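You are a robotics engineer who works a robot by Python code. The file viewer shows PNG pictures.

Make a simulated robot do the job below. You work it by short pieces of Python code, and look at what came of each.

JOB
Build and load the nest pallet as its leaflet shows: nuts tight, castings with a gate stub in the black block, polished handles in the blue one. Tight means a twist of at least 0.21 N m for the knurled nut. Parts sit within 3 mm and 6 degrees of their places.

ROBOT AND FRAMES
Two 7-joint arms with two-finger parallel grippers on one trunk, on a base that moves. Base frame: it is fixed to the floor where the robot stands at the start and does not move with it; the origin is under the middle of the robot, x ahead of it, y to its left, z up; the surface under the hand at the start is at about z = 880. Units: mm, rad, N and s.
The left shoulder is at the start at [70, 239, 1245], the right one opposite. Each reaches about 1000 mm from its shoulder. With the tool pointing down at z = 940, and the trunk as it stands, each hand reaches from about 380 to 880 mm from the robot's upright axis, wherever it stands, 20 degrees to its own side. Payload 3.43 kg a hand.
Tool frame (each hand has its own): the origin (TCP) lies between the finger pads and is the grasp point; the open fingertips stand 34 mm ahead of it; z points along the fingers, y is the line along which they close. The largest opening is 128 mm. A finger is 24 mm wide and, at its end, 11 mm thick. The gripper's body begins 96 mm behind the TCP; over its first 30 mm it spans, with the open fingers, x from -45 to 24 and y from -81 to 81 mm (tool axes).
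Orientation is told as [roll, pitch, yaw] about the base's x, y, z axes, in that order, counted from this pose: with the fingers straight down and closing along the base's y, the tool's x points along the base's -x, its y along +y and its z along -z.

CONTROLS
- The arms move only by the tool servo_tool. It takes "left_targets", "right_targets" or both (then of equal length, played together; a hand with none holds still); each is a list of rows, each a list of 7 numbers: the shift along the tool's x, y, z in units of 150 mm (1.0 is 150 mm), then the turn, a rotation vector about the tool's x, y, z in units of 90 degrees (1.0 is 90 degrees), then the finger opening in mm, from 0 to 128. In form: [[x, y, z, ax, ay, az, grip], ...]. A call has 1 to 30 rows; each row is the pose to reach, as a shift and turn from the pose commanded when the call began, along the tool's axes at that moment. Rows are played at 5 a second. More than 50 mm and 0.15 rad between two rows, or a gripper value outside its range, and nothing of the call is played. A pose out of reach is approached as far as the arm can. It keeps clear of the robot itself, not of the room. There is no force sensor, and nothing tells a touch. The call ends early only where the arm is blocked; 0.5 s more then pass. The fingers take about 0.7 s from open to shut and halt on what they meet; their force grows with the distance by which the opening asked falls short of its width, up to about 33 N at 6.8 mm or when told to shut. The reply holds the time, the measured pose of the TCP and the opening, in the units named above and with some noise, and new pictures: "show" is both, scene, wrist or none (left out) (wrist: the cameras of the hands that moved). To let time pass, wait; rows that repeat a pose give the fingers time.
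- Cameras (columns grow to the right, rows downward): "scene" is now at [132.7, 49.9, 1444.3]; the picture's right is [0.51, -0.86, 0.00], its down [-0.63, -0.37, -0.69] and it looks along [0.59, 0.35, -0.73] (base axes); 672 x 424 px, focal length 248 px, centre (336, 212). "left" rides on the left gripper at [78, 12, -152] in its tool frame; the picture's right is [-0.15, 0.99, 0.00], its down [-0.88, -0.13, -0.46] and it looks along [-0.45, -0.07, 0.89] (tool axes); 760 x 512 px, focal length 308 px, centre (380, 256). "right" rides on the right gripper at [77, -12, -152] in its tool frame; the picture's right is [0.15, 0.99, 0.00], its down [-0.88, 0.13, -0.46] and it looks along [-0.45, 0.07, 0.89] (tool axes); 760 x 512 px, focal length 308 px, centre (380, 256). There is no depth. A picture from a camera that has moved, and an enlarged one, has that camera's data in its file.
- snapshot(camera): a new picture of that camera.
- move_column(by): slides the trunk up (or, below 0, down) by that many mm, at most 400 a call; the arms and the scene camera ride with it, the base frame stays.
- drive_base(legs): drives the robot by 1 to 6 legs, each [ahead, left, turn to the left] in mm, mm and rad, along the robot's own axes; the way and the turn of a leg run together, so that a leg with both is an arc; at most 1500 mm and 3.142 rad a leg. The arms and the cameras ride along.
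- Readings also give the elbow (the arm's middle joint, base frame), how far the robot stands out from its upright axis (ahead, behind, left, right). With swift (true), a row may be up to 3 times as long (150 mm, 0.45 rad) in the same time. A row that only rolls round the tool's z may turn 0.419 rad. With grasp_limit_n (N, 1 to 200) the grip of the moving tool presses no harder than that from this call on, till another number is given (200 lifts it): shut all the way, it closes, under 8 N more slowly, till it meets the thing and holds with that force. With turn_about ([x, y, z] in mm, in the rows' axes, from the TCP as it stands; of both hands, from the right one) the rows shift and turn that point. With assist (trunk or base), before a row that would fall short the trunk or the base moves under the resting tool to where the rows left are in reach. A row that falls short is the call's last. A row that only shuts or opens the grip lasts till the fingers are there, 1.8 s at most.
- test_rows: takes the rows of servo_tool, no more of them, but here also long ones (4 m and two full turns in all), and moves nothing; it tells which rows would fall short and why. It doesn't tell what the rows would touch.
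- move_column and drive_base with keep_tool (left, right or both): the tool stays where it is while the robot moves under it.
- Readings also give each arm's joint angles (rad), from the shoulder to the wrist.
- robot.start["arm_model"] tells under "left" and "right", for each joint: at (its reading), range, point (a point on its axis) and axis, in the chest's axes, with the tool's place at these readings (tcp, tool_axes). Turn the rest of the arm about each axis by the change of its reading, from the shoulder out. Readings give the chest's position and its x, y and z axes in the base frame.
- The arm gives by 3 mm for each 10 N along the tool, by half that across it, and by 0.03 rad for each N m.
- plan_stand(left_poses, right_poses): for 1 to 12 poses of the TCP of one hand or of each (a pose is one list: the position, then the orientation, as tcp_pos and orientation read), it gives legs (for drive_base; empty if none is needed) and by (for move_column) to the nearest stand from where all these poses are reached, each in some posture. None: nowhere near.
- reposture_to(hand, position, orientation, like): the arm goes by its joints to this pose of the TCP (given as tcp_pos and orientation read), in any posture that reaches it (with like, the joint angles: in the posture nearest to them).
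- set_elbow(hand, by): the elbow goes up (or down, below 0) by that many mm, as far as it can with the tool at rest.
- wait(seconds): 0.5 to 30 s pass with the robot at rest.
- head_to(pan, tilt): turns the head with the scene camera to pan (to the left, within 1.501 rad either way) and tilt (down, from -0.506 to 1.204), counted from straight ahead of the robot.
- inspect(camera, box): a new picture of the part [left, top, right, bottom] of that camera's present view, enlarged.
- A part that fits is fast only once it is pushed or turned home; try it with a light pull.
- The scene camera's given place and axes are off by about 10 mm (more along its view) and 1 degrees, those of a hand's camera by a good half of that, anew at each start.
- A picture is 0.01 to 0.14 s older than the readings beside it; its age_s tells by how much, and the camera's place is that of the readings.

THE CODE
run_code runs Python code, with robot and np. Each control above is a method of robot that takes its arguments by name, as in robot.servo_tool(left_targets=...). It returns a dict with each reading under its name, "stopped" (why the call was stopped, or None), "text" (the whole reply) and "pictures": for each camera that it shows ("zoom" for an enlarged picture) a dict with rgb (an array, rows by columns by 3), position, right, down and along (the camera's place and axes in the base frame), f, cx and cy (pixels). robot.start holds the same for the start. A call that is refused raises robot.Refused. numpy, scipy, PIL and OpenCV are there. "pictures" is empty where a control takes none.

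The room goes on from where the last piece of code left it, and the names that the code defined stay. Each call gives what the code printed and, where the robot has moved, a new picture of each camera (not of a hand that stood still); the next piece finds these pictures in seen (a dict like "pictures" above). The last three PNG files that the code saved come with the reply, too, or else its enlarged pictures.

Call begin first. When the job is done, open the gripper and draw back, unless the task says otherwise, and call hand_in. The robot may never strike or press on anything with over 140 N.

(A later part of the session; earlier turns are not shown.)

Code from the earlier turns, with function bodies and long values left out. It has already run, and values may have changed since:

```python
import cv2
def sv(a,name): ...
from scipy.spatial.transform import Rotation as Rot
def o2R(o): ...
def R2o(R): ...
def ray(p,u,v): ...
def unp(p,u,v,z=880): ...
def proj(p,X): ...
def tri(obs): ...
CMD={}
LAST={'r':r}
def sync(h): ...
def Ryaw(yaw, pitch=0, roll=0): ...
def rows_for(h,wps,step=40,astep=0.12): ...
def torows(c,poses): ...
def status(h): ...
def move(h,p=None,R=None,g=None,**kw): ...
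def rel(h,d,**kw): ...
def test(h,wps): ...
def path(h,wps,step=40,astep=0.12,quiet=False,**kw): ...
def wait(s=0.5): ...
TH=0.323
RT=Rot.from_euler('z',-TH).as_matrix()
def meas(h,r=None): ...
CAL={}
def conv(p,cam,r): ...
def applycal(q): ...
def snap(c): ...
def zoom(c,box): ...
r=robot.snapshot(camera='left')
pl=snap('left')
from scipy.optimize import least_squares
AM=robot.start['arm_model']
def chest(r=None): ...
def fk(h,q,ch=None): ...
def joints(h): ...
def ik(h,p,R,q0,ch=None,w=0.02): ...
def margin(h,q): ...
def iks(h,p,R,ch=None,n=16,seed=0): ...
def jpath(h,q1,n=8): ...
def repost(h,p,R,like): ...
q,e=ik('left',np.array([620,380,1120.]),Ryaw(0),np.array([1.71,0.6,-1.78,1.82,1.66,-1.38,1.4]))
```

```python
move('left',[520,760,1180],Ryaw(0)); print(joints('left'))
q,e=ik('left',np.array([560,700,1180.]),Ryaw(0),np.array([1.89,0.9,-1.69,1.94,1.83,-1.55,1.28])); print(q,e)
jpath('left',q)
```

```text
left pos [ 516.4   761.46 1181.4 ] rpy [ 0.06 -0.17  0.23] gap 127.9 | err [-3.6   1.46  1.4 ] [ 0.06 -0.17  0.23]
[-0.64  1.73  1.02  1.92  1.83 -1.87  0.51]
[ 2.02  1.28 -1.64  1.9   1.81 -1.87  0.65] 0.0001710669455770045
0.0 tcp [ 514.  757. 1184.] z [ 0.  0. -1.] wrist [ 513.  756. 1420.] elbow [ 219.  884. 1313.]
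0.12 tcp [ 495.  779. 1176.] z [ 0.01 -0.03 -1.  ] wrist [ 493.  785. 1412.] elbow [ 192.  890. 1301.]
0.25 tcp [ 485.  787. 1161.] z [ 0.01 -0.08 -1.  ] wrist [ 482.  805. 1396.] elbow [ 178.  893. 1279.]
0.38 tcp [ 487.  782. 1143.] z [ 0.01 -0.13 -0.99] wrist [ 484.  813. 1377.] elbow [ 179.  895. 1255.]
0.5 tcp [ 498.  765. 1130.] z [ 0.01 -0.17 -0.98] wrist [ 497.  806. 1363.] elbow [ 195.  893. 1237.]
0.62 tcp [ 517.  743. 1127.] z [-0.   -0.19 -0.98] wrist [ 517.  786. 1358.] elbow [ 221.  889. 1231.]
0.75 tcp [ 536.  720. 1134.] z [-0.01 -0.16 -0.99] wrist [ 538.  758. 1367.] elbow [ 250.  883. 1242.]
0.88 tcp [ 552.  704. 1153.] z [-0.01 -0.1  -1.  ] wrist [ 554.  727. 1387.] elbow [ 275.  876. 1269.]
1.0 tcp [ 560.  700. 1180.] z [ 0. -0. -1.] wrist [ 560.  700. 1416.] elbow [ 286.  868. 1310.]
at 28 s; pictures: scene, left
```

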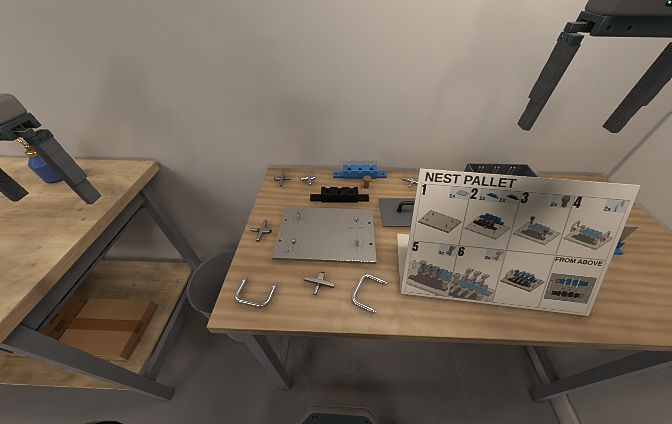

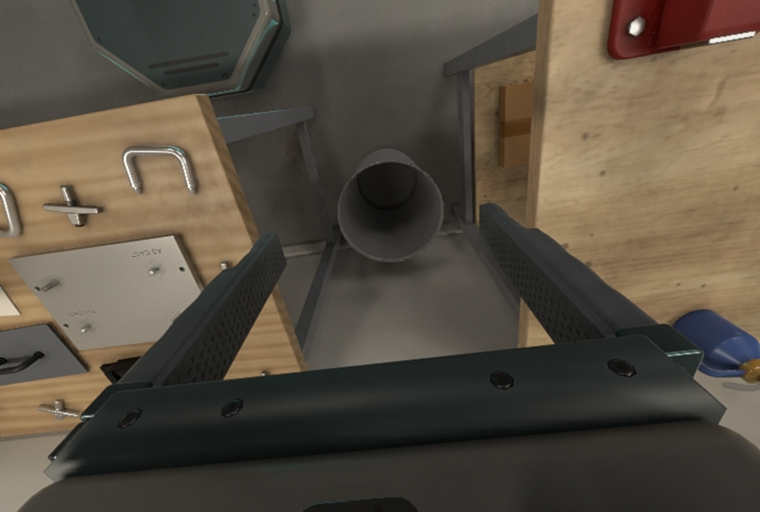

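```python
repost('left',[560,700,1180],Ryaw(0),q)
path('left',[([620,380,1120],None,None),([690,290,1040],None,None)]); print(joints('left'))
pl=snap('left')
z=zoom('left',[400,80,560,200]); sv(z['rgb'][::-1,::-1],'a.png')
```

```text
left pos [ 560.41  699.81 1179.7 ] rpy [-0.17  0.29  0.11] gap 127.9 | err [ 0.41 -0.19 -0.3 ] [-0.17  0.29  0.12]
[-1.17  1.86  1.58  1.91  1.82 -1.9   0.67]
STOPPED None ['left hand out of reach, approached as far as the arm can: row 10 (row 10: joint 1, 2 at its end (1 is at the shoulder); short by 18.0 mm and 0.0 rad)']
left pos [ 629.47  369.61 1112.1 ] rpy [-0.06 -0.11  0.06] gap 127.9 | err [-60.53  79.61  72.1 ] [-0.06 -0.11  0.06]
[-1.15  2.56  1.3   1.92  1.89 -1.43  1.26]
at 39 s; pictures: scene, left, a.png
```

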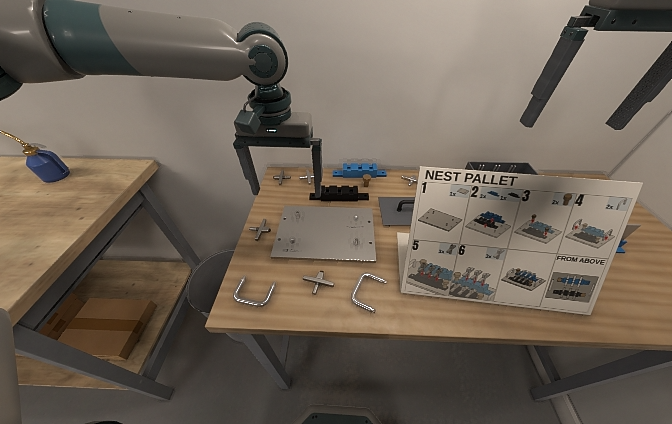

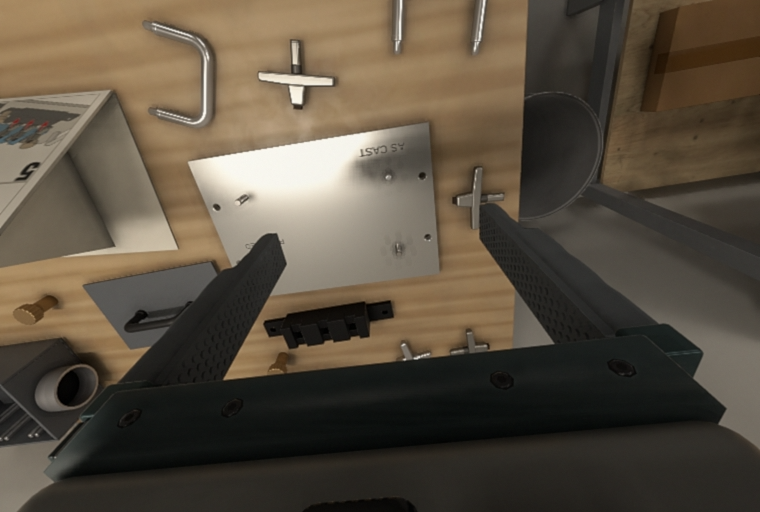

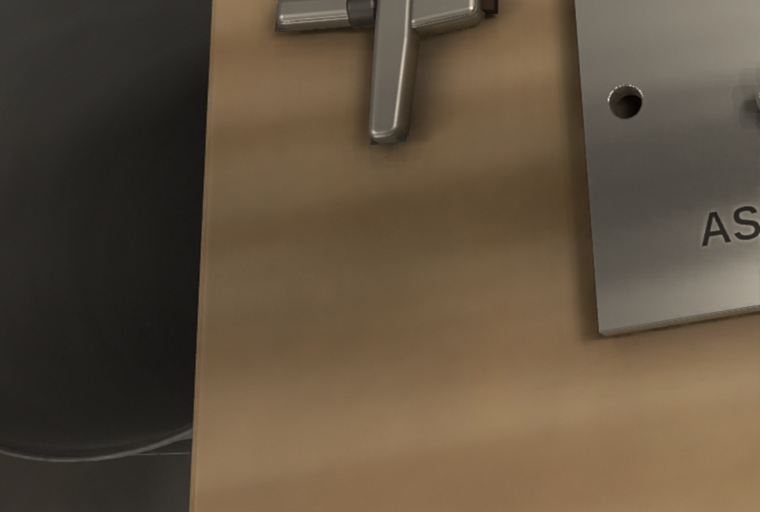

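```python
move('left',[490,790,1180],Ryaw(0)); print(joints('left'))
q,e=ik('left',np.array([540,720,1100.]),Ryaw(0),np.array([1.7,1.2,-1.5,1.94,1.83,-1.7,0.8])); print(q,e)
jpath('left',q)
repost('left',[540,720,1100],Ryaw(0),q)
```

```text
left pos [ 489.59  789.42 1177.4 ] rpy [-0.06 -0.11  0.06] gap 127.9 | err [-0.41 -0.58 -2.6 ] [-0.06 -0.11  0.06]
[-0.46  1.65  0.9   1.93  1.8  -1.94  0.45]
[ 1.74  1.39 -1.49  1.99  1.7  -1.78  0.62] 5.44845628329214e-05
0.0 tcp [ 485.  787. 1178.] z [ 0.  0. -1.] wrist [ 484.  787. 1414.] elbow [ 191.  893. 1283.]
0.12 tcp [ 479.  793. 1162.] z [ 0.   -0.02 -1.  ] wrist [ 478.  798. 1398.] elbow [ 180.  895. 1272.]
0.25 tcp [ 479.  793. 1144.] z [ 0.   -0.04 -1.  ] wrist [ 478.  803. 1380.] elbow [ 176.  896. 1258.]
0.38 tcp [ 484.  785. 1126.] z [ 0.   -0.07 -1.  ] wrist [ 483.  802. 1362.] elbow [ 180.  897. 1244.]
0.5 tcp [ 493.  773. 1111.] z [ 0.   -0.09 -1.  ] wrist [ 492.  794. 1346.] elbow [ 191.  896. 1233.]
0.62 tcp [ 505.  757. 1100.] z [-0.   -0.09 -1.  ] wrist [ 506.  779. 1335.] elbow [ 206.  894. 1228.]
0.75 tcp [ 519.  740. 1095.] z [-0.   -0.08 -1.  ] wrist [ 519.  760. 1330.] elbow [ 224.  891. 1231.]
0.88 tcp [ 531.  727. 1095.] z [-0.   -0.05 -1.  ] wrist [ 531.  739. 1331.] elbow [ 241.  887. 1242.]
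1.0 tcp [ 540.  720. 1100.] z [ 0.  0. -1.] wrist [ 540.  720. 1336.] elbow [ 254.  884. 1261.]
left pos [ 539.02  719.09 1100.  ] rpy [-0.17  0.17 -0.  ] gap 127.9 | err [-0.98 -0.91  0.  ] [-0.17  0.17  0.  ]
[-1.16  1.76  1.43  2.    1.75 -1.77  0.62]
at 49 s; pictures: scene, left
```

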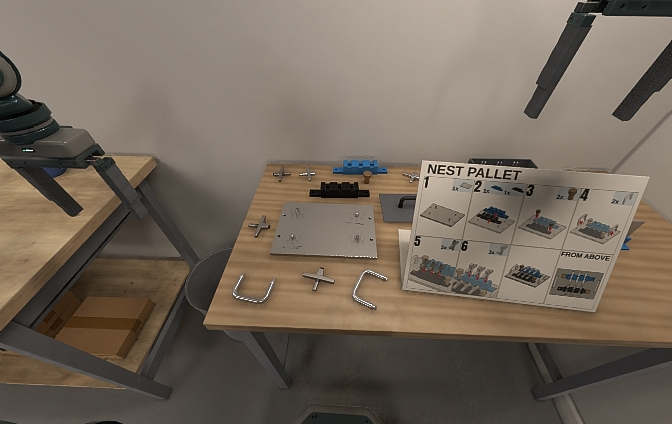

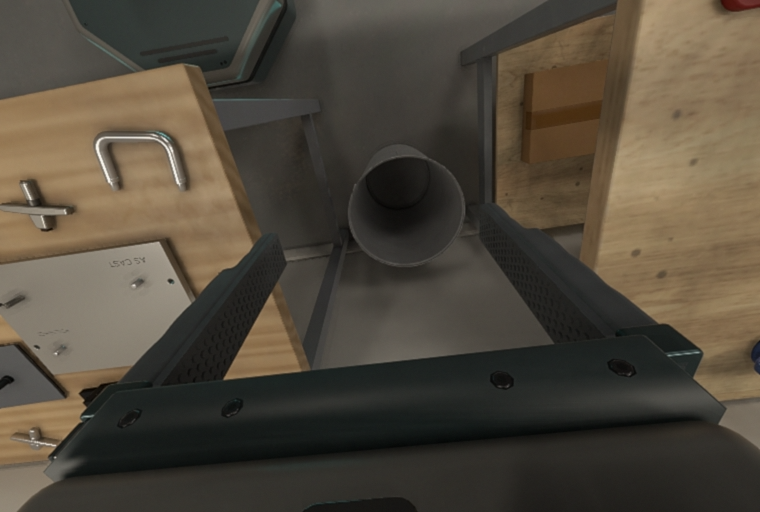

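```python
print(LAST['r']['text'])
def fixq(h,q0,fix,R):
    # keep joints in fix, solve wrist for orientation R
    q=np.array(q0,float)
    def f(w):
        qq=q.copy(); qq[4:]=w
        return Rot.from_matrix(fk(h,qq)[1]@R.T).as_rotvec()
    s=least_squares(f,q[4:]); q[4:]=s.x; return q
qa=fixq('left',[0.2,1.8,0.1,1.9,1.8,-1.75,0.27],None,Ryaw(0)); print(qa,fk('left',qa)[0],fk('left',qa)[2][3])
qb=fixq('left',[0.3,1.25,0.1,1.9,1.3,-1.75,0.27],None,Ryaw(0)); print(qb,fk('left',qb)[0],fk('left',qb)[2][3])
qc=fixq('left',[1.0,1.1,-0.8,1.9,1.3,-1.75,0.27],None,Ryaw(0)); print(qc,fk('left',qc)[0],fk('left',qc)[2][3])
```

```text
time_s: 49.3
left_tcp_pos: [282.9, 853.0, 1100.0]
left_orientation: [-0.003, 0.003, 0.323]
left_finger_gap: 127.9
left_joint angles: [-1.164, 1.756, 1.429, 1.995, 1.747, -1.773, 0.621]
left_elbow: [-43.2, 917.5, 1262.1]
right_tcp_pos: [628.0, 80.7, 1290.3]
right_orientation: [0.002, 0.0, 0.323]
right_finger_gap: 127.9
right_joint angles: [2.29, 0.902, -1.792, 1.655, 2.046, -1.874, 0.778]
right_elbow: [457.1, -190.8, 1409.9]
trunk travel left (down, up): [-720.0, 220.0]
robot x, y, heading: [0.6, 242.1, 0.323]
stands out: [599.0, 299.0, 729.0, 635.0]
chest position: [4.5, 244.5, 1225.3]
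chest axes: [[0.9483, 0.3173, -0.0032], [-0.3173, 0.9483, -0.0005], [0.0028, 0.0015, 1.0]]
head pan, tilt: [0.051, 0.798]
[ 0.2   1.8   0.1   1.9   1.89 -1.78  0.35] [ 477.58  799.37 1174.93] [ 159.55  882.97 1331.96]
[ 0.3   1.25  0.1   1.9   1.39 -2.05  0.32] [ 514.08  810.54 1024.45] [ 217.8  874.5 1110.5]
[ 1.    1.1  -0.8   1.9   1.41 -1.88  0.68] [612.17 661.31 991.91] [ 341.06  838.06 1129.86]
at 49 s; pictures: none, as the robot has not moved
```

```python
def gotoq(h,q):
    p,R,_=fk(h,np.array(q,float)); repost(h,p,R,q)
gotoq('left',[0.2,1.85,0.1,1.9,1.89,-1.78,0.35])
qb=np.array([0.35,1.25,0.0,1.9,1.39,-1.7,0.32]); jpath('left',qb,4)
gotoq('left',qb)
```

```text
left pos [ 474.94  803.92 1190.8 ] rpy [2.86 0.17 0.29] gap 127.9 | err [ 1.33 -1.1  -0.59] [-0.01  0.03 -0.22]
[ 0.21  1.86  0.1   1.91  1.9  -1.78  0.36]
0.0 tcp [ 469.  803. 1194.] z [-0.    0.05 -1.  ] wrist [ 470.  791. 1429.] elbow [ 152.  878. 1353.]
0.25 tcp [ 494.  813. 1148.] z [ 0.07  0.01 -1.  ] wrist [ 477.  810. 1383.] elbow [ 163.  893. 1291.]
0.5 tcp [ 523.  811. 1102.] z [ 0.14 -0.03 -0.99] wrist [ 489.  818. 1336.] elbow [ 179.  897. 1228.]
0.75 tcp [ 555.  799. 1059.] z [ 0.21 -0.07 -0.97] wrist [ 505.  815. 1289.] elbow [ 199.  891. 1167.]
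1.0 tcp [ 590.  776. 1020.] z [ 0.28 -0.11 -0.95] wrist [ 523.  801. 1245.] elbow [ 223.  876. 1109.]
left pos [ 589.72  774.46 1020.6 ] rpy [ -5.67 -16.27  -0.97] gap 127.9 | err [ 0.07 -1.78  1.02] [ 0.21  0.18 -0.2 ]
[ 0.33  1.27  0.    1.92  1.4  -1.68  0.33]
at 56 s; pictures: scene, left
```

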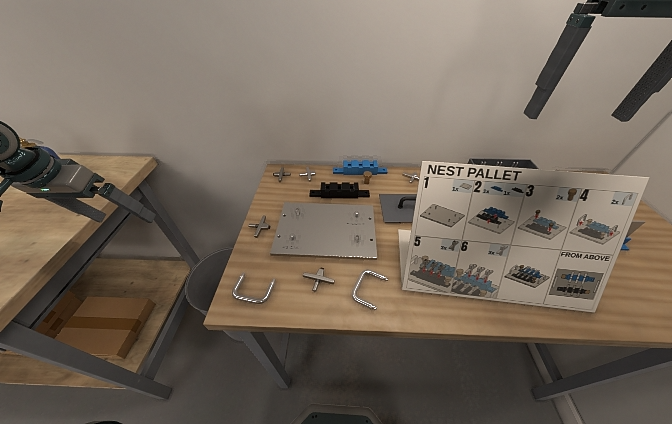

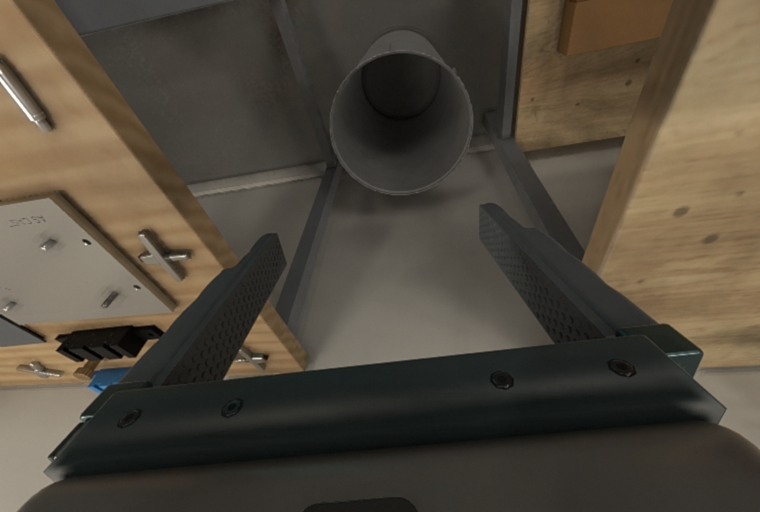

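```python
q,e=ik('left',np.array([620,560,1060.]),Ryaw(0),np.array([1.4,0.9,-1.3,1.94,1.6,-1.7,0.9])); print(q,e)
jpath('left',q,4)
repost('left',[620,560,1060],Ryaw(0),q)
path('left',[([700,290,1060],None,None)]); print(joints('left'))
pl=snap('left')
```

```text
[ 1.49  1.   -1.27  1.96  1.62 -1.8   0.97] 2.7202388030580772e-05
0.0 tcp [ 588.  773. 1023.] z [ 0.28 -0.1  -0.96] wrist [ 522.  797. 1249.] elbow [ 221.  877. 1118.]
0.25 tcp [ 607.  703. 1014.] z [ 0.2  -0.18 -0.96] wrist [ 558.  745. 1241.] elbow [ 269.  864. 1112.]
0.5 tcp [ 619.  638. 1020.] z [ 0.12 -0.19 -0.97] wrist [ 590.  683. 1250.] elbow [ 322.  848. 1126.]
0.75 tcp [ 623.  587. 1037.] z [ 0.05 -0.13 -0.99] wrist [ 611.  619. 1271.] elbow [ 371.  830. 1162.]
1.0 tcp [ 620.  560. 1060.] z [-0. -0. -1.] wrist [ 620.  560. 1296.] elbow [ 407.  811. 1217.]
left pos [ 619.37  559.33 1059.5 ] rpy [ 0.11 -0.06  0.06] gap 127.9 | err [-0.63 -0.67 -0.5 ] [ 0.11 -0.06  0.06]
[ 1.54  1.   -1.32  1.98  1.64 -1.78  0.98]
left pos [ 696.47  286.23 1062.1 ] rpy [0.17 0.06 0.06] gap 127.9 | err [-3.53 -3.77  2.1 ] [0.17 0.06 0.06]
[ 1.6   0.36 -1.39  1.61  1.6  -1.76  1.26]
at 63 s; pictures: scene, left
```

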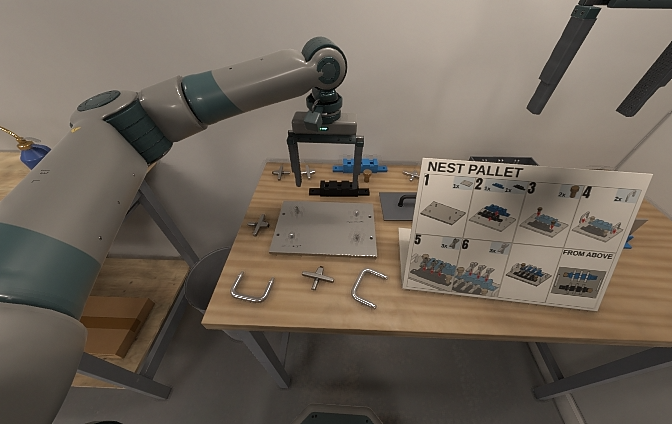

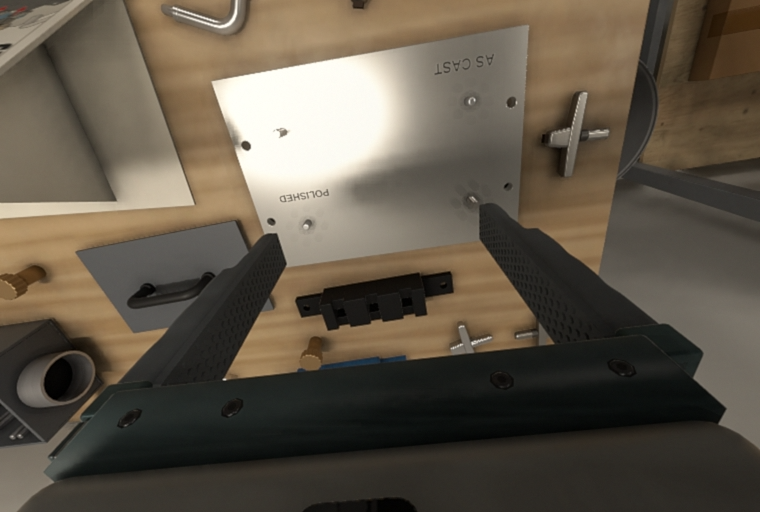

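```python
def zat(c,uv,k=6):
    W,H=(672,424) if c=='scene' else (760,512)
    w,h=W/k,H/k
    l=np.clip(uv[0]-w/2,0,W-w); t=np.clip(uv[1]-h/2,0,H-h)
    return zoom(c,[l,t,l+w,t+h])
wait(1); status('left'); print(LAST['r']['chest position'],LAST['r']['chest axes'])
pl=snap('left')
z1=zat('left',(490,101)); z2=zat('left',(480,190)); z3=zat('left',(270,140)); z4=zat('left',(290,220))
sv(np.vstack([np.hstack([z1['rgb'],z2['rgb']]),np.hstack([z3['rgb'],z4['rgb']])]),'a.png')
print(z1['f'],z1['cx'],z1['cy'],z1['position'],pl['position'])
for uv in [(512,102),(507,187),(246,146),(271,221)]: print(unp(pl,*uv,z=890))
```

```text
left pos [ 698.97  284.87 1061.2 ] rpy [ 0.17 -0.06  0.06] gap 127.9 | err [-1.03 -5.13  1.2 ] [ 0.17 -0.06  0.06]
[5.5, 243.4, 1217.8] [[0.9483, 0.3173, -0.0043], [-0.3173, 0.9483, 0.0011], [0.0044, 0.0003, 1.0]]
1832.1 -274.9 1178.8 [ 619.96  295.82 1215.  ] [ 619.96  295.82 1215.  ]
[641.53 420.26 890.  ]
[723.26 418.79 890.  ]
[642.45 158.23 890.  ]
[723.12 158.52 890.  ]
at 64 s; pictures: scene, a.png
```

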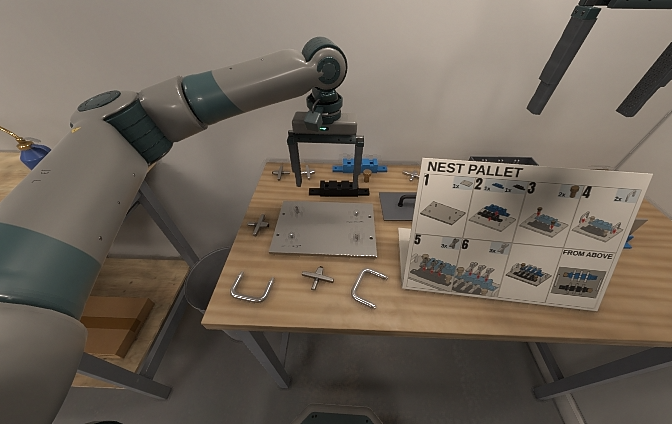

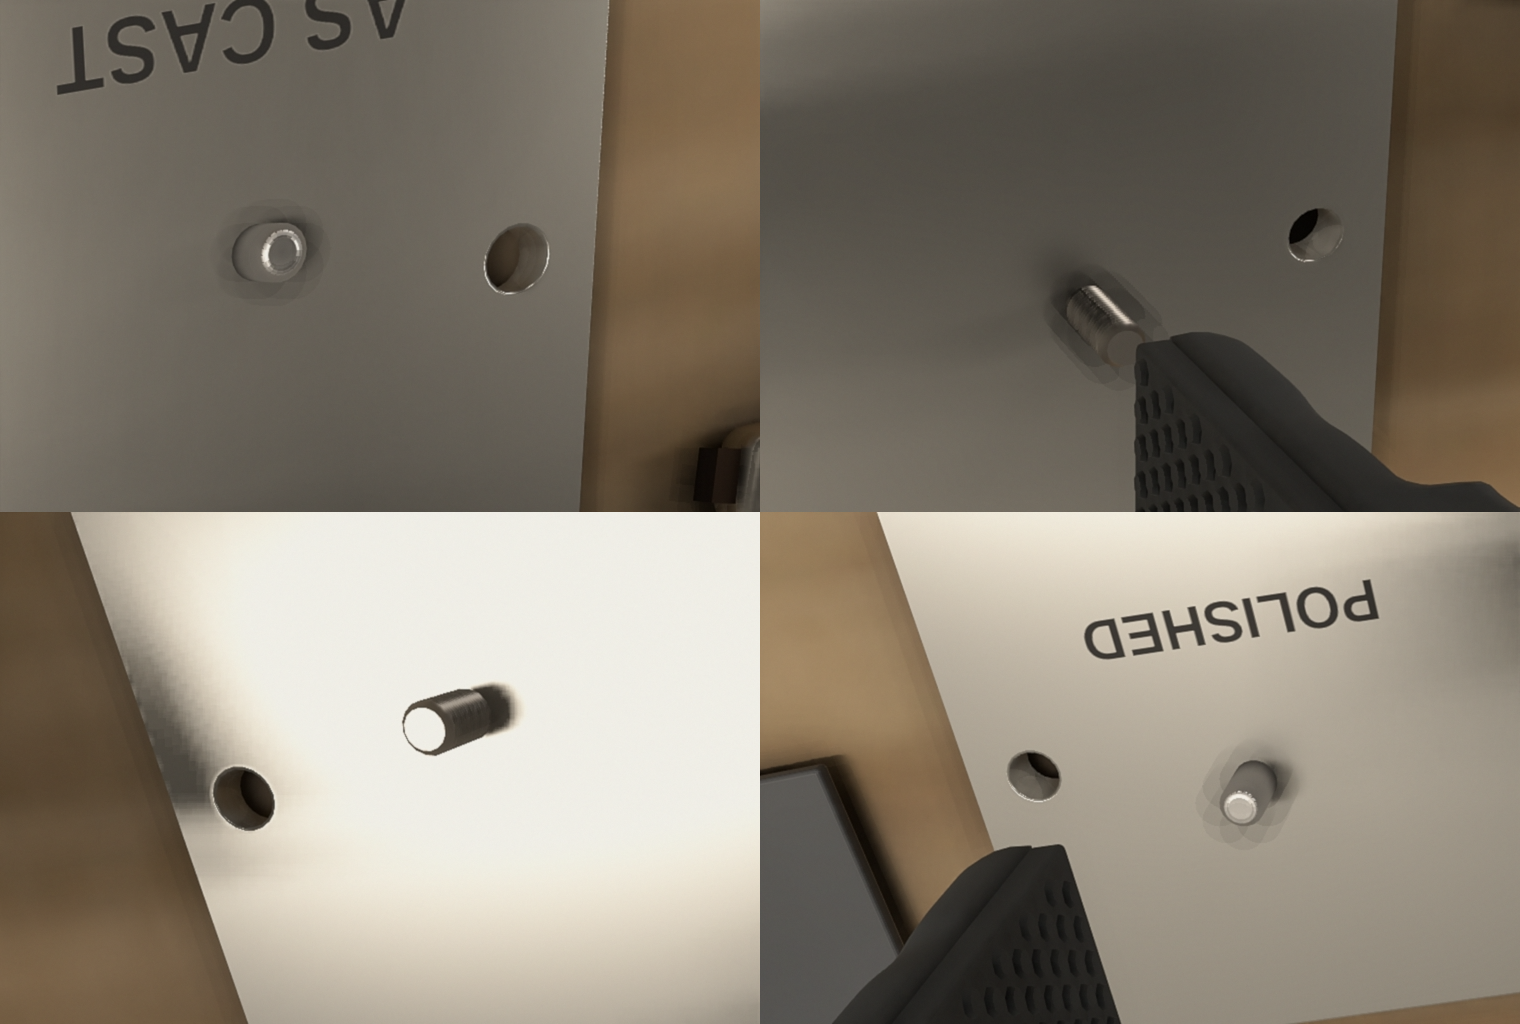

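```python
def settle(h=None,n=6,tol=0.25):
    prev={k:meas(k)[0] for k in ('left','right')}
    for i in range(n):
        wait(0.5); cur={k:meas(k)[0] for k in ('left','right')}
        if max(np.linalg.norm(cur[k]-prev[k]) for k in cur)<tol: break
        prev=cur
def goto(h,p=None,R=None,g=None,tol=0.4,it=3,**kw):
    p=CMD[h][0].copy() if p is None else np.array(p,float); R=CMD[h][1] if R is None else R
    if not move(h,p,R,g,quiet=True,**kw): return False
    for i in range(it):
        settle()
        m,Rm=meas(h)
        if np.linalg.norm(m-p)<tol and np.linalg.norm(Rot.from_matrix(Rm@R.T).as_rotvec())<0.004: break
        sync(h)
        if not move(h,p,R,quiet=True): return False
    else: settle()
    status(h); return True
def ortho(p,c,z,size=(60,60),res=0.1):
    # picture with +X up and +Y left; size=(along X, along Y)
    nx,ny=int(size[0]/res),int(size[1]/res)
    X=c[0]-(np.arange(nx)-(nx-1)/2)*res; Y=c[1]-(np.arange(ny)-(ny-1)/2)*res
    G=np.stack(np.broadcast_arrays(X[:,None],Y[None,:],z),-1).reshape(-1,3).astype(float)
    uv=proj(p,G).reshape(nx,ny,2).astype(np.float32)
    return cv2.remap(p['rgb'],uv[...,0]-0.5,uv[...,1]-0.5,cv2.INTER_CUBIC)
FE=dict(ascast=np.r_[unp(pl,465,65,890)],pol=np.r_[unp(pl,304,196,890)],h1=np.array([641.5,420.3,890]),h2=np.array([723.3,418.8,890]),h3=np.array([642.5,158.2,890]),h4=np.array([723.1,158.5,890]))
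print(FE)
VIEWS={'left':[],'right':[]}
def collect(h):
    settle(); p=snap(h); v={'full':p}
    for n,X in FE.items():
        uv=proj(p,X)
        if (X-p['position'])@p['along']>0 and 15<uv[0]<745 and 15<uv[1]<340:
            v[n]=zat(h,uv,k=6 if n[0]=='h' else 5)
    VIEWS[h].append(v); print(list(v))
collect('left')
for pos,R in [([660,330,990],Ryaw(0)),([690,300,1020],Ryaw(45)),([690,300,1040],Ryaw(80)),([670,300,1040],Ryaw(-45)),([690,260,1020],Ryaw(-90)),([680,280,1040],Ryaw(-135))]:
    if not move('left',pos,R): break
    print(joints('left')); collect('left')
```

```text
{'ascast': array([604.93, 376.89, 890.  ]), 'pol': array([700.78, 202.4 , 890.  ]), 'h1': array([641.5, 420.3, 890. ]), 'h2': array([723.3, 418.8, 890. ]), 'h3': array([642.5, 158.2, 890. ]), 'h4': array([723.1, 158.5, 890. ])}
['full', 'ascast', 'pol', 'h1', 'h2', 'h3', 'h4']
left pos [659.81 326.98 988.9 ] rpy [ 0.23 -0.11 -0.  ] gap 127.9 | err [-0.19 -3.02 -1.1 ] [ 0.23 -0.11  0.  ]
[ 1.48  0.49 -1.42  1.81  1.51 -1.69  1.32]
['full', 'ascast', 'pol', 'h1', 'h2', 'h3', 'h4']
left pos [ 690.13  300.69 1020.8 ] rpy [-0.06  0.11 45.26] gap 127.9 | err [0.13 0.69 0.8 ] [-0.12  0.04  0.26]
[ 1.54  0.41 -1.4   1.67  1.55 -1.72  2.05]
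['full', 'ascast', 'pol', 'h1', 'h2', 'h3', 'h4']
left pos [ 690.13  299.74 1040.6 ] rpy [ 0.34 -0.17 80.04] gap 127.9 | err [ 0.13 -0.26  0.6 ] [0.23 0.31 0.04]
[ 1.56  0.4  -1.38  1.66  1.58 -1.76  2.66]
['full', 'ascast', 'pol', 'h1', 'h2', 'h4']
left pos [ 670.21  300.72 1040.4 ] rpy [  0.06   0.17 -45.09] gap 127.9 | err [0.21 0.72 0.4 ] [ 0.16  0.08 -0.09]
[ 1.56  0.42 -1.38  1.74  1.59 -1.75  0.53]
['full', 'ascast', 'pol', 'h1', 'h2', 'h3', 'h4']
left pos [ 689.92  259.43 1019.5 ] rpy [ -0.11  -0.11 -89.84] gap 127.9 | err [-0.08 -0.57 -0.5 ] [-0.11  0.11  0.16]
[ 1.55  0.32 -1.41  1.62  1.56 -1.72 -0.27]
['full', 'ascast', 'pol', 'h3', 'h4']
left pos [ 680.87  279.96 1039.2 ] rpy [   0.      0.34 -135.1 ] gap 127.9 | err [ 0.87 -0.04 -0.8 ] [ 0.24 -0.24 -0.1 ]
[ 1.57  0.36 -1.38  1.68  1.58 -1.76 -1.05]
['full', 'ascast', 'pol', 'h1', 'h2', 'h3', 'h4']
at 82 s; pictures: scene, left, 119_zoom.png, 120_zoom.png, 121_zoom.png
```

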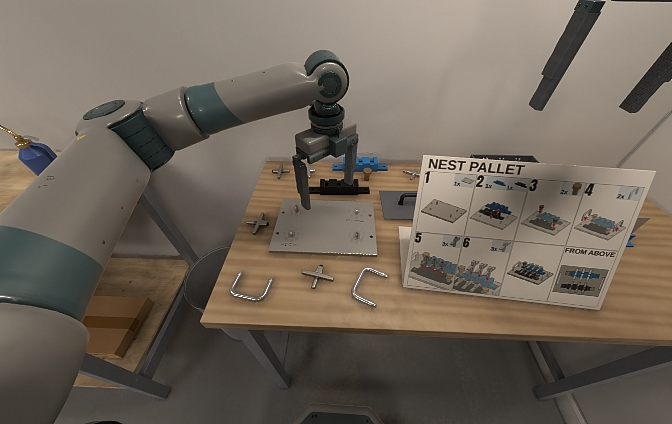

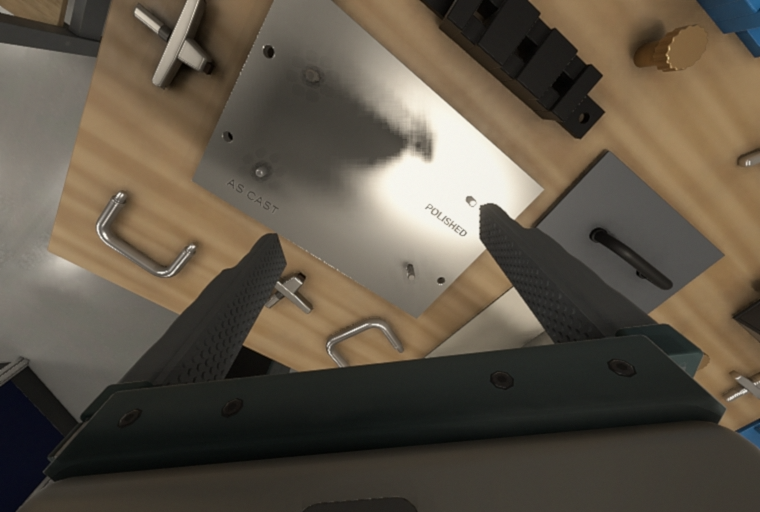

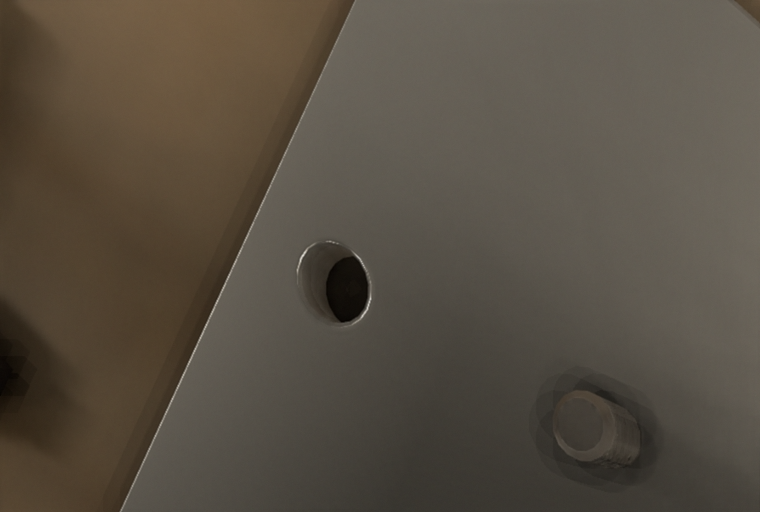

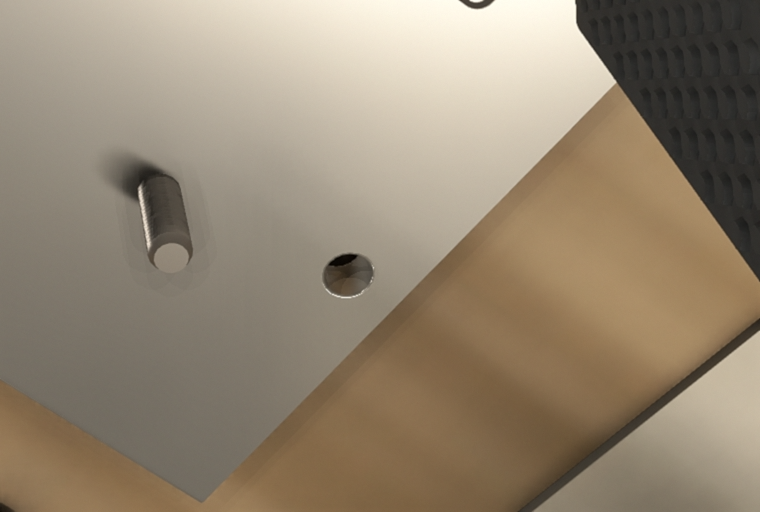

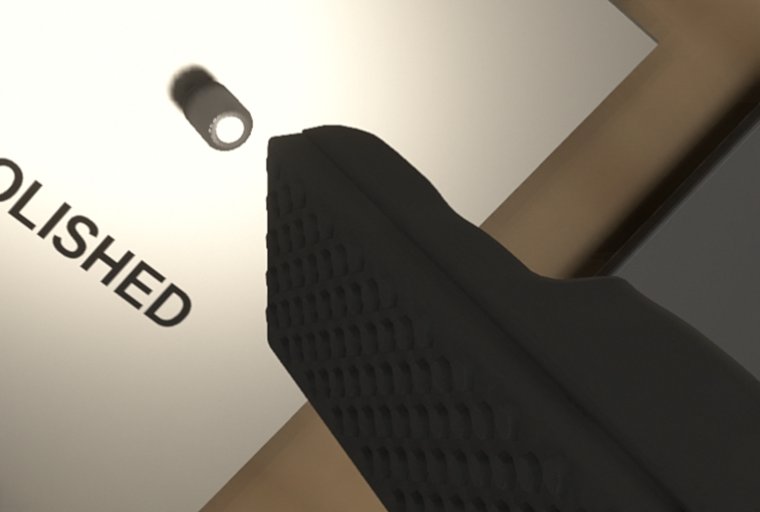

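```python
for pos,R in [([680,320,1000],Ryaw(-90,-35)),([680,320,1000],Ryaw(-90,20)),([660,320,1000],Ryaw(0,-25)),([640,320,1000],Ryaw(0,0,-30)),([680,320,1020],Ryaw(0,15,15))]:
    if not move('left',pos,R): break
    print(joints('left')); collect('left')
def sheet(h,name='a.png'):
    rows=[]
    for v in VIEWS[h]:
        row=[]
        for n in FE:
            sz=(36,70) if n[0]!='h' else (36,36)
            row.append(ortho(v[n],FE[n],FE[n][2],sz,0.25) if n in v else np.zeros((int(sz[0]*4),int(sz[1]*4),3),np.uint8))
        rows.append(np.hstack(row))
    sv(np.vstack(rows),name)
sheet('left')
```

```text
left pos [678.93 321.42 998.9 ] rpy [ -0.17 -34.78 -89.73] gap 127.9 | err [-1.07  1.42 -1.1 ] [0.22 0.14 0.18]
[ 1.28  0.7  -1.18  1.81  1.7  -1.29 -0.53]
['full', 'ascast', 'pol', 'h3', 'h4']
left pos [ 680.35  321.26 1001.1 ] rpy [ -0.23  20.05 -90.07] gap 127.9 | err [0.35 1.26 1.1 ] [0.05 0.22 0.01]
[ 1.72  0.28 -1.72  1.63  1.62 -1.79 -0.25]
['full', 'ascast', 'h1', 'h2']
left pos [660.62 318.69 999.4 ] rpy [  0.23 -25.1   -0.06] gap 127.9 | err [ 0.62 -1.31 -0.6 ] [ 0.21 -0.1   0.04]
[ 1.67  0.53 -1.65  2.13  1.18 -1.52  1.62]
['full', 'ascast', 'pol', 'h1', 'h2', 'h3', 'h4']
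left pos [640.63 319.48 998.9 ] rpy [-29.97   0.    -0.11] gap 127.9 | err [ 0.63 -0.52 -1.1 ] [ 0.03 -0.   -0.11]
[ 1.47  0.75 -1.43  1.95  1.73 -1.18  1.16]
['full', 'ascast', 'pol', 'h1', 'h2', 'h3', 'h4']
left pos [ 680.61  320.12 1021.2 ] rpy [15.24 15.07 -0.06] gap 127.9 | err [0.61 0.12 1.2 ] [ 0.23  0.07 -0.12]
[ 1.75  0.27 -1.75  1.43  1.88 -1.81  1.11]
['full', 'ascast', 'pol', 'h1', 'h2', 'h3', 'h4']
at 99 s; pictures: scene, left, a.png
```

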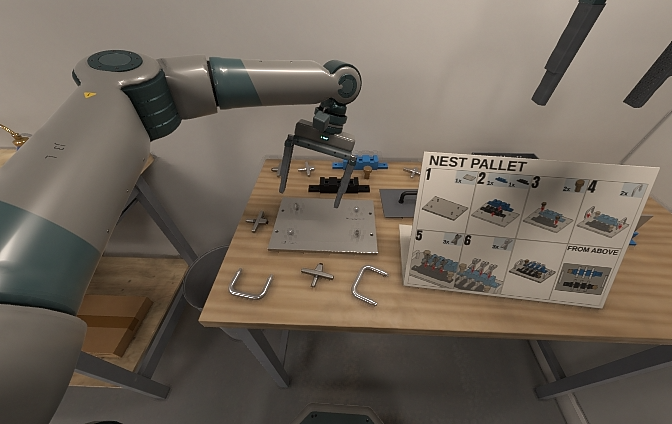

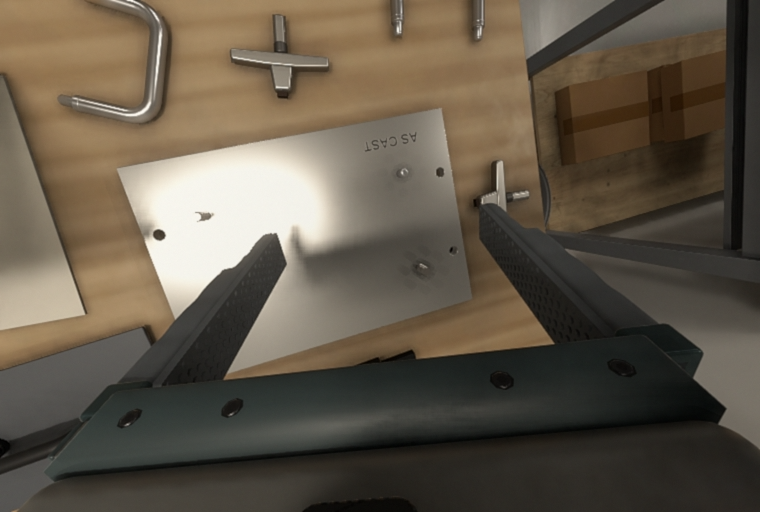

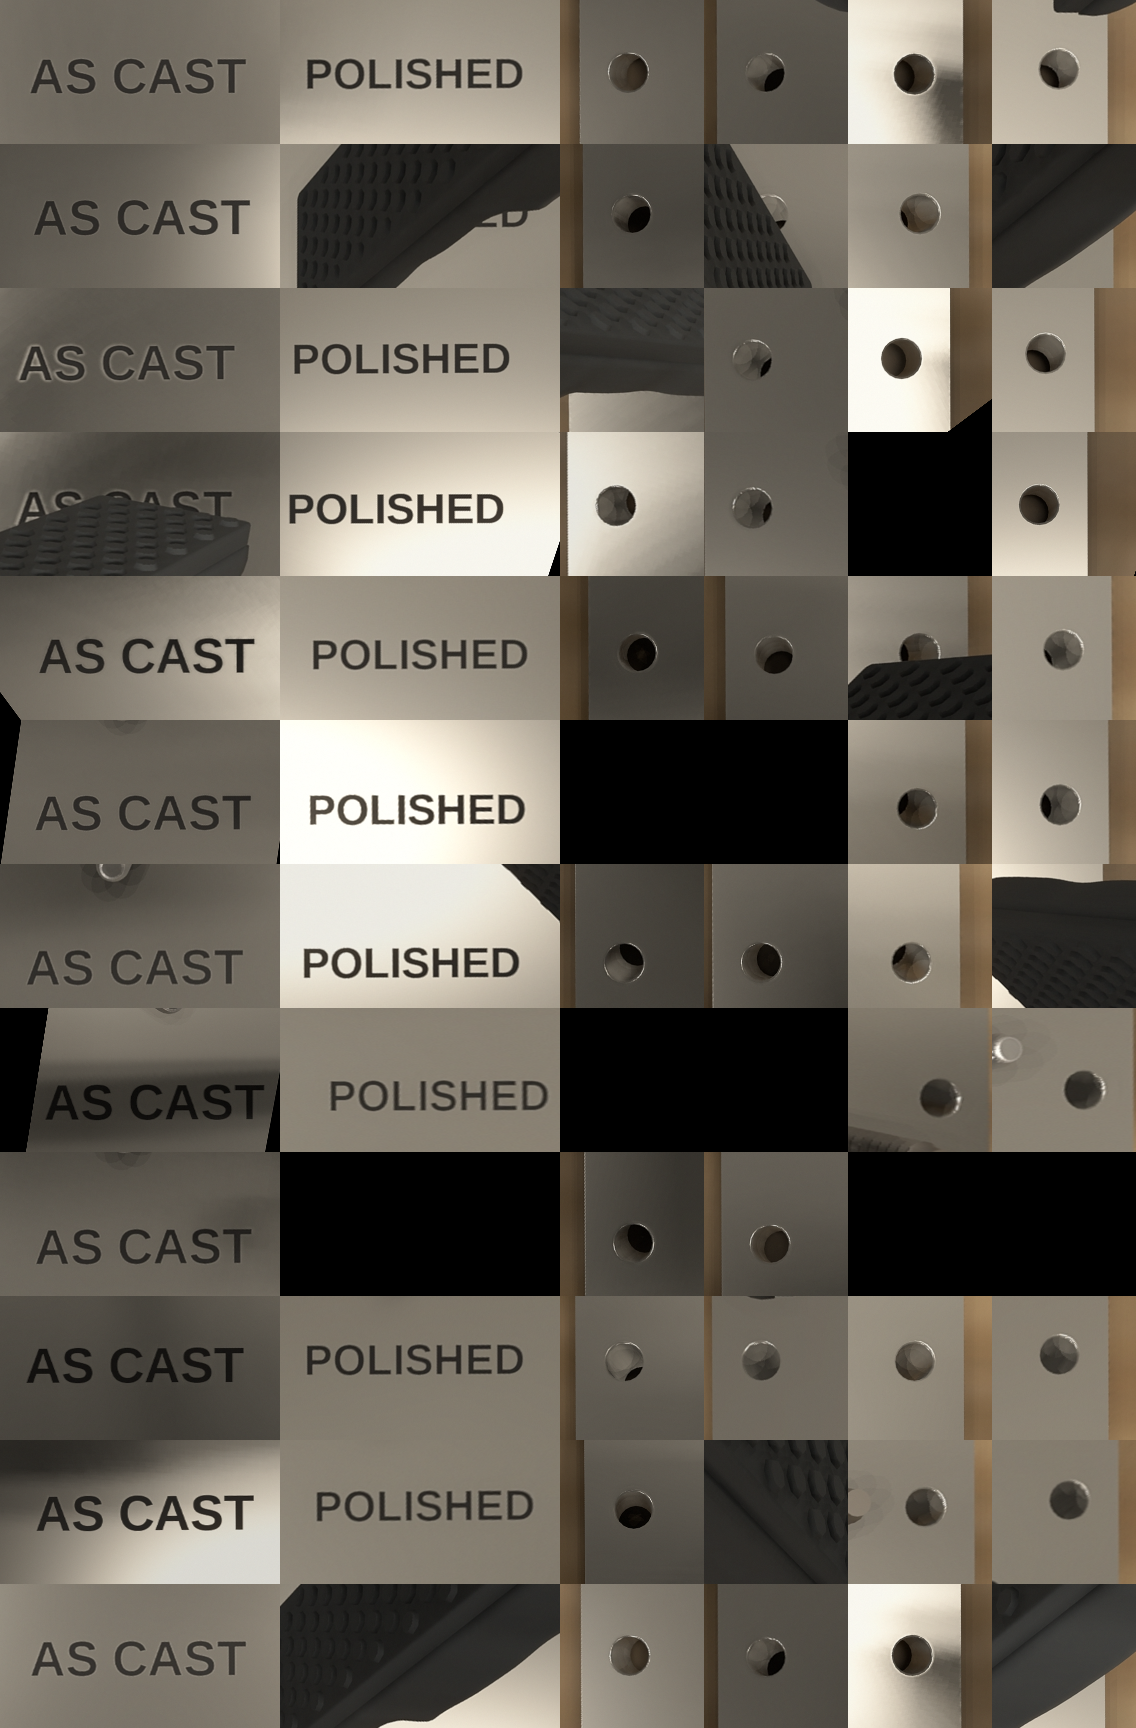

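```python
from scipy import ndimage as ndi
def gray(a): return cv2.cvtColor(a,cv2.COLOR_RGB2GRAY).astype(np.float32)
def hp(a):
    g=np.log(gray(a)+8); return cv2.GaussianBlur(g,(0,0),1)-cv2.GaussianBlur(g,(0,0),8)
def subpk(m):
    i,j=np.unravel_index(np.argmax(m),m.shape)
    def o(a,b,c): return 0.5*(a-c)/(a-2*b+c)
    di=o(m[i-1,j],m[i,j],m[i+1,j]) if 0<i<m.shape[0]-1 else 0
    dj=o(m[i,j-1],m[i,j],m[i,j+1]) if 0<j<m.shape[1]-1 else 0
    return i+di,j+dj,m[i,j]
TPL={n:hp(ortho(VIEWS['left'][0][n],FE[n],890,(36,76),0.1))[110:250,90:670] for n in ('ascast','pol')}
def findtext(p,n,c):
    im=hp(ortho(p,c,c[2],(36,84),0.1)); m=cv2.matchTemplate(im,TPL[n],cv2.TM_CCOEFF_NORMED)
    i,j,s=subpk(m); return np.array([c[0]-(i-(m.shape[0]-1)/2)*.1,c[1]-(j-(m.shape[1]-1)/2)*.1,c[2]]),s
def findcirc(p,c,rads,win=30,res=0.1):
    g=cv2.GaussianBlur(np.log(gray(ortho(p,c,c[2],(win,win),res))+8),(0,0),1.2)
    gx=cv2.Sobel(g,cv2.CV_32F,1,0); gy=cv2.Sobel(g,cv2.CV_32F,0,1); mg=np.hypot(gx,gy)+0.03
    # orientation tensor, saturated magnitude
    a=(gx*gx-gy*gy)/mg**2; b=2*gx*gy/mg**2
    best=None
    for rad in rads:
        n=int(rad/res)+6; yy,xx=np.mgrid[-n:n+1,-n:n+1].astype(np.float32); rr=np.hypot(xx,yy)+1e-6
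        w=np.exp(-0.5*((rr-rad/res)/1.5)**2); w/=w.sum()
        m=cv2.filter2D(a,-1,w*(xx*xx-yy*yy)/rr**2)+cv2.filter2D(b,-1,w*2*xx*yy/rr**2)
        i,j,s=subpk(m)
        if best is None or s>best[1]: best=(np.array([c[0]-(i-(m.shape[0]-1)/2)*res,c[1]-(j-(m.shape[1]-1)/2)*res,c[2]]),s,rad)
    return best
def observe(h):
    O=[]
    for k,v in enumerate(VIEWS[h]):
        s=''
        for n in FE:
            if n not in v: continue
            applycal(v[n])
            if n[0]=='h': X,sc,rad=findcirc(v[n],FE[n],[4.9]); ok=sc>0.42
            else: X,sc=findtext(v[n],n,FE[n]); ok=sc>0.75
            s+=f' {n}:{(X-FE[n])[:2].round(1)} {sc:.2f}{"" if ok else "X"}'
            if ok: O.append((k,n,v[n],proj(v[n],X)))
        print(k,s)
    return O
OL=observe('left')
```

```text
0  ascast:[ 0. -0.] 1.00 pol:[0. 0.] 1.00 h1:[-0.3  0.9] 0.78 h2:[-0.   2.7] 0.62 h3:[-0.5  1.5] 0.92 h4:[0.6 1.4] 0.88
1  ascast:[ 0.7 -0.9] 0.97 pol:[ 1.2 -1.3] 0.24X h1:[0.8 0.2] 0.65 h2:[0.5 1.9] 0.31X h3:[0.6 0.1] 0.85 h4:[-11.3  -7.6] 0.21X
2  ascast:[0.3 2.7] 0.96 pol:[0.8 3.3] 0.98 h1:[-3.5  9.6] 0.20X h2:[-0.1  6. ] 0.55 h3:[0.4 4.6] 0.93 h4:[1.5 4.7] 0.89
3  ascast:[-0.1  3.3] 0.62X pol:[-0.8  4.6] 0.95 h1:[-0.5  4. ] 0.88 h2:[-1.3  5.9] 0.69 h4:[-0.3  6.2] 0.92
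4  ascast:[-0.9 -2.1] 0.96 pol:[-1.2 -1.4] 0.98 h1:[-0.8 -1.7] 0.71 h2:[-1.5  0.4] 0.70 h3:[-1.5  0.3] 0.42 h4:[-0.6  0.3] 0.82
5  ascast:[-4.2 -1.3] 0.99 pol:[-4.  -0.7] 0.97 h3:[-4.2  0.9] 0.80 h4:[-3.2  1. ] 0.89
6  ascast:[-6.8  0.8] 0.98 pol:[-6.3  0.8] 0.99 h1:[-6.9  2.1] 0.72 h2:[-6.9  3.8] 0.72 h3:[-6.6  2.4] 0.79 h4:[10.6  6.7] 0.23X
7  ascast:[-4.5 -4.2] 0.86 pol:[-3.5 -6.1] 0.92 h3:[-4.5 -4.7] 0.69 h4:[-2.5 -4.8] 0.79
8  ascast:[-4.6 -1.4] 0.98 h1:[-4.9 -0.2] 0.68 h2:[-4.8  1.5] 0.71
9  ascast:[1.7 0.8] 0.95 pol:[ 2.5 -0. ] 0.98 h1:[1.5 1.9] 0.63 h2:[1.9 3.7] 0.73 h3:[1.6 1.3] 0.84 h4:[3.3 1.2] 0.80
10  ascast:[ 0.8 -1.8] 0.92 pol:[ 2.  -2.5] 0.95 h1:[ 0.8 -0.5] 0.72 h2:[  7.  -12.6] 0.22X h3:[ 1.2 -1.2] 0.80 h4:[ 2.8 -1.2] 0.82
11  ascast:[ 0.4 -0.2] 0.98 pol:[ 8.1 -1.8] 0.07X h1:[-0.   0.7] 0.78 h2:[-0.1  2.6] 0.62 h3:[0.2 1.9] 0.92 h4:[-13.5  -5.5] 0.22X
at 99 s; pictures: none, as the robot has not moved
```

```python
def calib(h,O,fixF=None):
    names=list(FE)
    def unpack(x):
        F={n:np.r_[x[7+2*i:9+2*i],x[6]] for i,n in enumerate(names)}
        return x[:6],F
    def f(x):
        c,F=unpack(x); CAL[h]=c; res=[]
        for k,n,p,uv in O:
            applycal(p); d=np.linalg.norm(F[n]-p['position'])
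            res+=list((proj(p,F[n])-uv)*d/p['f'])
        return np.r_[res,c[:3]*0.02,c[3:]*5]
    x0=np.r_[np.zeros(6),890,np.concatenate([FE[n][:2] for n in names])]
    s=least_squares(f,x0,x_scale=np.r_[1,1,1,.003,.003,.003,np.ones(len(x0)-6)],loss='soft_l1',f_scale=0.5)
    r=f(s.x); c,F=unpack(s.x)
    print('cal',c[:3],np.degrees(c[3:]),'rms',np.sqrt(np.mean(r[:-6]**2)))
    cov=np.linalg.inv(s.jac.T@s.jac)*np.mean(r[:-6]**2); print('sd',np.sqrt(np.diag(cov))[:7])
    for n in F: print(n,F[n])
    rr=r[:-6].reshape(-1,2)
    for k in sorted(set(o[0] for o in O)): print(k,[tuple(np.round(rr[i],1)) for i,o in enumerate(O) if o[0]==k].__repr__().replace('np.float64',''))
    return F
F=calib('left',OL)
```

```text
cal [-1.12 -2.68 -1.82] [-0.12  0.45 -0.25] rms 0.4668680568026001
sd [0.71 0.57 0.67 0.   0.   0.   0.37]
ascast [602.33 376.9  893.36]
pol [698.55 205.27 893.36]
h1 [638.04 421.13 893.36]
h2 [719.04 422.22 893.36]
h3 [640.88 162.66 893.36]
h4 [721.64 163.6  893.36]
0 [((-0.1), (0.4)), ((0.6), (0.2)), ((-0.3), (0.5)), ((-0.1), (-0.2)), ((0.8), (0.6)), ((0.9), (0.3))]
1 [((0.8), (-0.2)), ((0.6), (-0.5)), ((1.0), (-0.1))]
2 [((-0.2), (-0.1)), ((-0.0), (-0.3)), ((-0.6), (-0.2)), ((0.1), (-0.3)), ((0.0), (-0.2))]
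3 [((0.2), (0.1)), ((0.7), (0.5)), ((0.2), (0.9)), ((-0.1), (0.2))]
4 [((-0.4), (-0.5)), ((-0.3), (-0.1)), ((-0.2), (-1.4)), ((0.1), (-0.7)), ((-0.4), (0.1)), ((-0.2), (-0.1))]
5 [((-0.0), (0.1)), ((0.1), (0.3)), ((0.0), (0.3)), ((-0.0), (0.2))]
6 [((0.7), (-0.3)), ((0.2), (-0.5)), ((0.9), (-0.1)), ((0.8), (-0.5)), ((0.2), (-0.7))]
7 [((-0.6), (-0.0)), ((-0.3), (-0.2)), ((-0.3), (-0.1)), ((-0.3), (-0.1))]
8 [((0.1), (0.0)), ((0.2), (0.3)), ((-0.1), (-0.0))]
9 [((-0.2), (0.3)), ((-0.7), (0.2)), ((-0.1), (0.7)), ((-0.1), (0.6)), ((-0.9), (0.4)), ((-0.6), (0.2))]
10 [((0.4), (0.6)), ((0.2), (0.1)), ((0.2), (0.5)), ((0.2), (0.2)), ((0.1), (0.2))]
11 [((-0.4), (-1.1)), ((-0.4), (-1.0)), ((-0.3), (-1.3)), ((-0.2), (-0.8))]
at 99 s; pictures: none, as the robot has not moved
```

```python
FE={n:F[n].copy() for n in F}
ZP=893.4
for v in VIEWS['left']:
    for n in v: applycal(v[n])
p0=VIEWS['left'][0]['full']
PIN0=dict(A=(unp(p0,470,101,ZP),'h1',907),B=(unp(p0,470,195,ZP),'h2',917),C=(unp(p0,286,131,ZP),'h3',917),D=(unp(p0,308,222,ZP),'h4',907))
rows=[]
for n,(X,hn,z) in PIN0.items():
    print(n,X); row=[]
    for v in VIEWS['left']:
        row.append(ortho(v[hn],X,z,(24,24),0.2) if hn in v else np.zeros((120,120,3),np.uint8))
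    rows.append(np.hstack(row))
sv(np.vstack(rows),'a.png')
```

```text
A [631.73 381.3  893.4 ]
B [722.48 380.72 893.4 ]
C [632.98 203.74 893.4 ]
D [727.74 201.76 893.4 ]
at 99 s; pictures: a.png
```

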